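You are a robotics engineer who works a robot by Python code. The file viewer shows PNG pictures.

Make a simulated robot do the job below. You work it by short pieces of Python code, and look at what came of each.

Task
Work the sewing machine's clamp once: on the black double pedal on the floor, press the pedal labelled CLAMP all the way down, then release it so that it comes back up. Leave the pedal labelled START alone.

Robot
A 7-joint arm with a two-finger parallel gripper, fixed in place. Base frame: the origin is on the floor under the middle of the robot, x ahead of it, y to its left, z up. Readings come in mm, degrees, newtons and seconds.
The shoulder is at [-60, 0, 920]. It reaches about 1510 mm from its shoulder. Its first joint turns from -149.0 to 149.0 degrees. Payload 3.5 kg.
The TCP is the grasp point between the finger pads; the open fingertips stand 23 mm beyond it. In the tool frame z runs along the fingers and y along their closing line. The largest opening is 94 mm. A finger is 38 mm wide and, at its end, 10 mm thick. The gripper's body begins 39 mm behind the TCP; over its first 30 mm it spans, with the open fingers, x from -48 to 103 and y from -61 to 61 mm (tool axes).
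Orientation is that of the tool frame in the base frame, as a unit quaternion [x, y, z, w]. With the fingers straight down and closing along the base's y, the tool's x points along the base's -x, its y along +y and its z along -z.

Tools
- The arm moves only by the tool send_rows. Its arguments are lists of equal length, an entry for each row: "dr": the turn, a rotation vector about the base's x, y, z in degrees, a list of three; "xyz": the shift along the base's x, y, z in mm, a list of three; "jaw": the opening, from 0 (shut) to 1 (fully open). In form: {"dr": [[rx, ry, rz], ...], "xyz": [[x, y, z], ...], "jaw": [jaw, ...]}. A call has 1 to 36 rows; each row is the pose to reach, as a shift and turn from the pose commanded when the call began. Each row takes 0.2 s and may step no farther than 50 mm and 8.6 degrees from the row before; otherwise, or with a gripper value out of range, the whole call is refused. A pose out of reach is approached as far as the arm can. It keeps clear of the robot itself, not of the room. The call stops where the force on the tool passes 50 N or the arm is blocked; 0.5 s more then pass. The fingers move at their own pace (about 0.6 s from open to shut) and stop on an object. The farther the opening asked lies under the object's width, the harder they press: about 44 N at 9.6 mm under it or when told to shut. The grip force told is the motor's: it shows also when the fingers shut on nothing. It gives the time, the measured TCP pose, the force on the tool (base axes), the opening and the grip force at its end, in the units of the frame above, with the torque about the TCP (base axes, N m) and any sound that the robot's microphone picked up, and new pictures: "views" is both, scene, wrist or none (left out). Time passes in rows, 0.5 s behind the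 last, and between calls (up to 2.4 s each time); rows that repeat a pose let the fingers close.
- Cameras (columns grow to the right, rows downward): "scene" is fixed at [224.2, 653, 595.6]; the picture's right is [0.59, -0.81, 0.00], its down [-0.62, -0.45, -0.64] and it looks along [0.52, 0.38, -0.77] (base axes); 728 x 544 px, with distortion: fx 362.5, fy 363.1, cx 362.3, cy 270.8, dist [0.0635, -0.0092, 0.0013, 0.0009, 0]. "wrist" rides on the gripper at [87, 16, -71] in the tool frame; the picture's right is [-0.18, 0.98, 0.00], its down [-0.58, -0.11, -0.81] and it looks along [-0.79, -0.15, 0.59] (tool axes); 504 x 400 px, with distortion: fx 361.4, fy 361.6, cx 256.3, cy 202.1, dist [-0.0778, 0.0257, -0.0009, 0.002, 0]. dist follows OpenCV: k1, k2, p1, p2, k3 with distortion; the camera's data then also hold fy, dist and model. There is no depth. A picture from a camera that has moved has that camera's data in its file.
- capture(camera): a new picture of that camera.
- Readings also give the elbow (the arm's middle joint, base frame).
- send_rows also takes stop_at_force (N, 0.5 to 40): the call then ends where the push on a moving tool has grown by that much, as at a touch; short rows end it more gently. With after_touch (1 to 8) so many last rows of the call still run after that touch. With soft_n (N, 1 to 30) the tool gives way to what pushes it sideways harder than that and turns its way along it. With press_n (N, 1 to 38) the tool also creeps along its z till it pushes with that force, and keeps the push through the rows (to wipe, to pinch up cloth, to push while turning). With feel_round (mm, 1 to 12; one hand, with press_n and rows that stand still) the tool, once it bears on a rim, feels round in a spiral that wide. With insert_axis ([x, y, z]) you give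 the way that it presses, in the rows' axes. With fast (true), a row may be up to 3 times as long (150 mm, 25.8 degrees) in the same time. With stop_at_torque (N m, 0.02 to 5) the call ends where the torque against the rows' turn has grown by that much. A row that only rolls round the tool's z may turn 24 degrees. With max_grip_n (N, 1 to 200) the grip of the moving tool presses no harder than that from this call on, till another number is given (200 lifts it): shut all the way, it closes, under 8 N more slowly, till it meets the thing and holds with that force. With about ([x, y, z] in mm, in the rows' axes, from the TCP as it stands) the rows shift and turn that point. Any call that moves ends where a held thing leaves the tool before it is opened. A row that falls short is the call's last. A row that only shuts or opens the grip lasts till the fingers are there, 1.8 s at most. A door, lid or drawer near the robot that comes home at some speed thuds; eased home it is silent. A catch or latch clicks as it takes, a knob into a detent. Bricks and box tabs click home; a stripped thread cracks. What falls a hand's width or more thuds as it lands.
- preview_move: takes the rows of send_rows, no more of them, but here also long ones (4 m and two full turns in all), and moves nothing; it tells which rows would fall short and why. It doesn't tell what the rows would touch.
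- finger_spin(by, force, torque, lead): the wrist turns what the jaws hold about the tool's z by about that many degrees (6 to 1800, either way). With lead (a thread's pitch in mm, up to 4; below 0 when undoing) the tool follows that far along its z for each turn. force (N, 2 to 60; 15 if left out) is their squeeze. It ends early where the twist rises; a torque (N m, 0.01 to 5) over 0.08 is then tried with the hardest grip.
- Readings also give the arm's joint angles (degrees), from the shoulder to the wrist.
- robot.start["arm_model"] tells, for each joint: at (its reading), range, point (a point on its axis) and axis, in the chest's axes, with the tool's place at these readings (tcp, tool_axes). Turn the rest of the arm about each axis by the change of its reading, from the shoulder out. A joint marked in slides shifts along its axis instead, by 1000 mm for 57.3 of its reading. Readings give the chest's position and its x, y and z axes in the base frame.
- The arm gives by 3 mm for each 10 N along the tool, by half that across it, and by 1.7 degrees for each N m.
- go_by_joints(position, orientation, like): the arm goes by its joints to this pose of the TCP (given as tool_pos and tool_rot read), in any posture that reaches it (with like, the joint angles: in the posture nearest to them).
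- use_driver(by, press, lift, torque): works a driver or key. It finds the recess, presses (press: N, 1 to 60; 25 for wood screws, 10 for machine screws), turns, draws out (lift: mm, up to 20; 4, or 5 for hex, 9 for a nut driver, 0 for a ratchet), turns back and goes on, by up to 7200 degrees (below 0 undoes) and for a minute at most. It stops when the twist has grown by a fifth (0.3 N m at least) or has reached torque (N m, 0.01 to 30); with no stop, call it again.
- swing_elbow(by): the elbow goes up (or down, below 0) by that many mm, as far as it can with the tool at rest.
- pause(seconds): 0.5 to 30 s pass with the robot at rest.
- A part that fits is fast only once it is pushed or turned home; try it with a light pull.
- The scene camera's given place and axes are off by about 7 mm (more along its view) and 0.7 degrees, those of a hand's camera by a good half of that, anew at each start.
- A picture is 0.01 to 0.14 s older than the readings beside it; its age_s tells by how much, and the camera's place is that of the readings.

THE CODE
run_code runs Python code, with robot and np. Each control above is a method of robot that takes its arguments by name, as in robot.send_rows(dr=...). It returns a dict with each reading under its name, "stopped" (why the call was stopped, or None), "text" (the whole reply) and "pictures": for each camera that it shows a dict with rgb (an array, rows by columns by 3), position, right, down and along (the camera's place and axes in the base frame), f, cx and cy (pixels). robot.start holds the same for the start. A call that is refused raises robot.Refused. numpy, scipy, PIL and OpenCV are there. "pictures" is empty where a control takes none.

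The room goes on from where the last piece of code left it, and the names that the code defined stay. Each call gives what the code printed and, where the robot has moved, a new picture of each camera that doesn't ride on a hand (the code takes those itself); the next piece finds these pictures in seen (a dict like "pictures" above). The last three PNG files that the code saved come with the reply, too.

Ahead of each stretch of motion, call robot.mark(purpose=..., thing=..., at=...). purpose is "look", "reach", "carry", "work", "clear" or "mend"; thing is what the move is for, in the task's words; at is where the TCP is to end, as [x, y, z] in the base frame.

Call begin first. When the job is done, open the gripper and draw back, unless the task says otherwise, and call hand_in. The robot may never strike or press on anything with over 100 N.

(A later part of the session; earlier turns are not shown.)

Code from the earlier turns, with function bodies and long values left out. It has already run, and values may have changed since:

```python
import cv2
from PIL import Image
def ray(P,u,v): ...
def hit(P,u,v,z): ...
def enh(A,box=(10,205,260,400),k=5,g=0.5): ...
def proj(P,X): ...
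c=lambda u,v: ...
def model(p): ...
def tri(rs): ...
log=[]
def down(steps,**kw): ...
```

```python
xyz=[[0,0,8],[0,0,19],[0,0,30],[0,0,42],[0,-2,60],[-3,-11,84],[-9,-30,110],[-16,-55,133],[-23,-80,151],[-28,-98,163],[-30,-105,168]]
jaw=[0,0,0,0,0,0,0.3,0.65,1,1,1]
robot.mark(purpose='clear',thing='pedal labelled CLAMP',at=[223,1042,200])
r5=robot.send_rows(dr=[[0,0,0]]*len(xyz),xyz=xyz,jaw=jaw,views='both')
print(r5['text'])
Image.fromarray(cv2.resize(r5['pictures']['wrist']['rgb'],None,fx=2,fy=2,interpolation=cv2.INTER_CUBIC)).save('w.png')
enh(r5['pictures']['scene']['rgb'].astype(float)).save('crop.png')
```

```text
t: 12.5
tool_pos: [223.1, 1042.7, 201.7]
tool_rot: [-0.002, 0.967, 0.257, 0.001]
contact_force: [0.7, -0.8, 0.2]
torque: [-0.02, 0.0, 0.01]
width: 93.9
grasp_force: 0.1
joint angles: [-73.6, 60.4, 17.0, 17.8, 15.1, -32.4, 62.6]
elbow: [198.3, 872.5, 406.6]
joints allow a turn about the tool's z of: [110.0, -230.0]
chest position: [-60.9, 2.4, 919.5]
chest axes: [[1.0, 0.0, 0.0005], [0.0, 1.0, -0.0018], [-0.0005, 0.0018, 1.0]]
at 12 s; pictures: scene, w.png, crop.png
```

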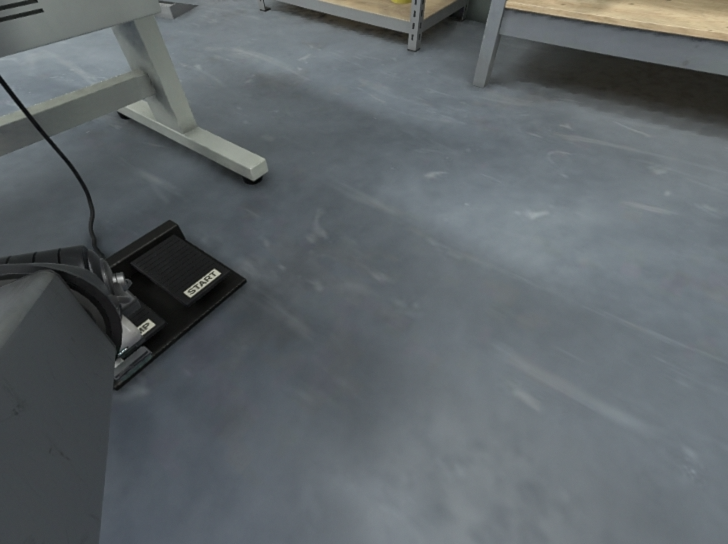

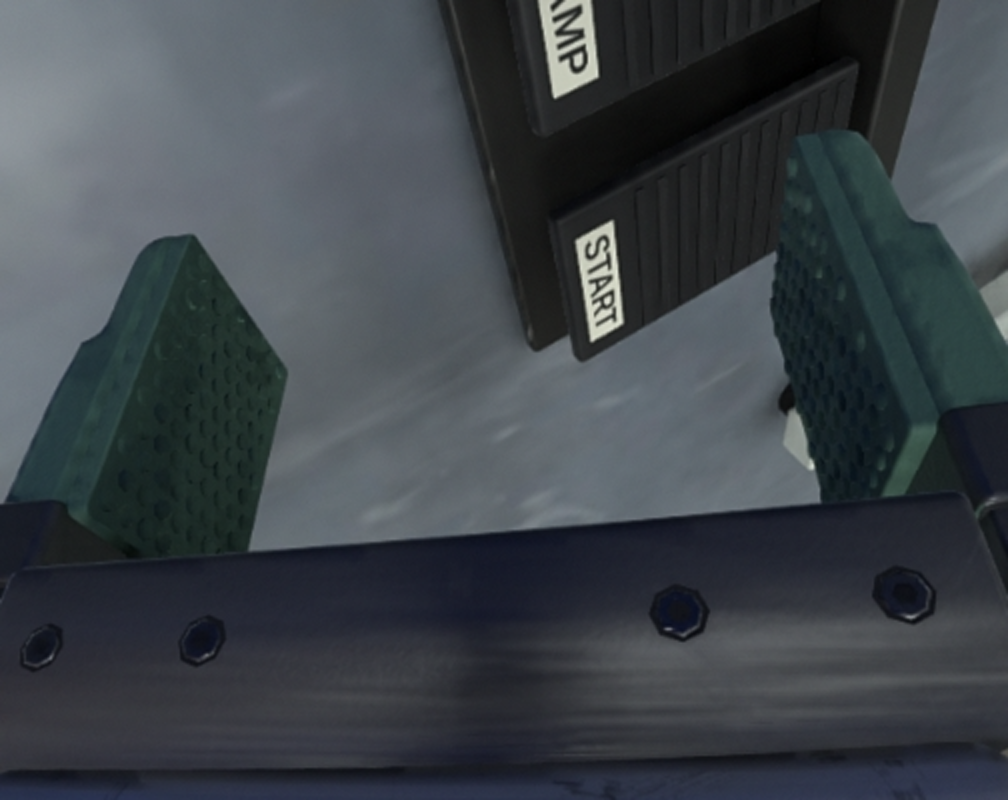

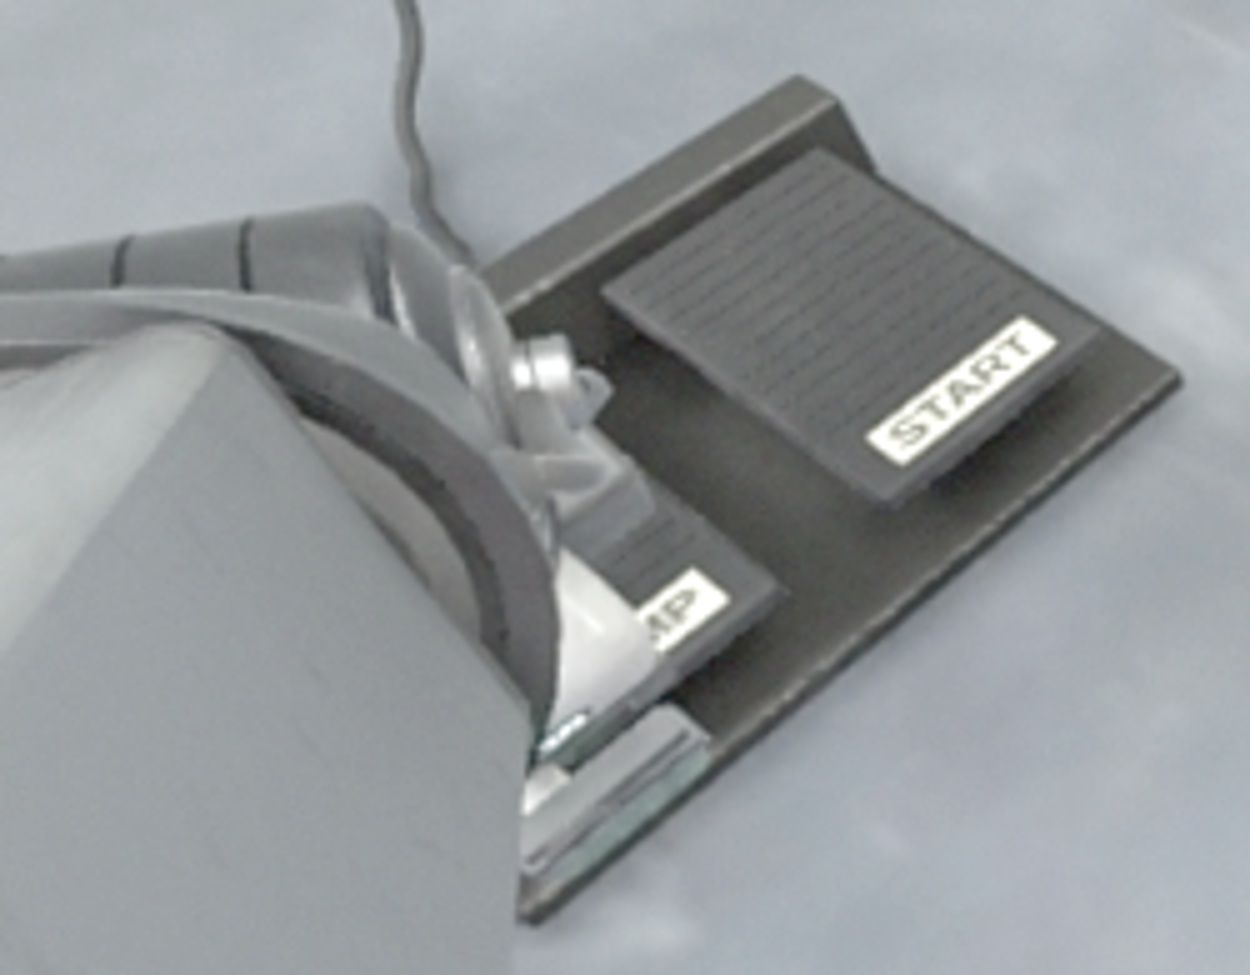

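Request:
hand_in()

```text
Handed in.
```

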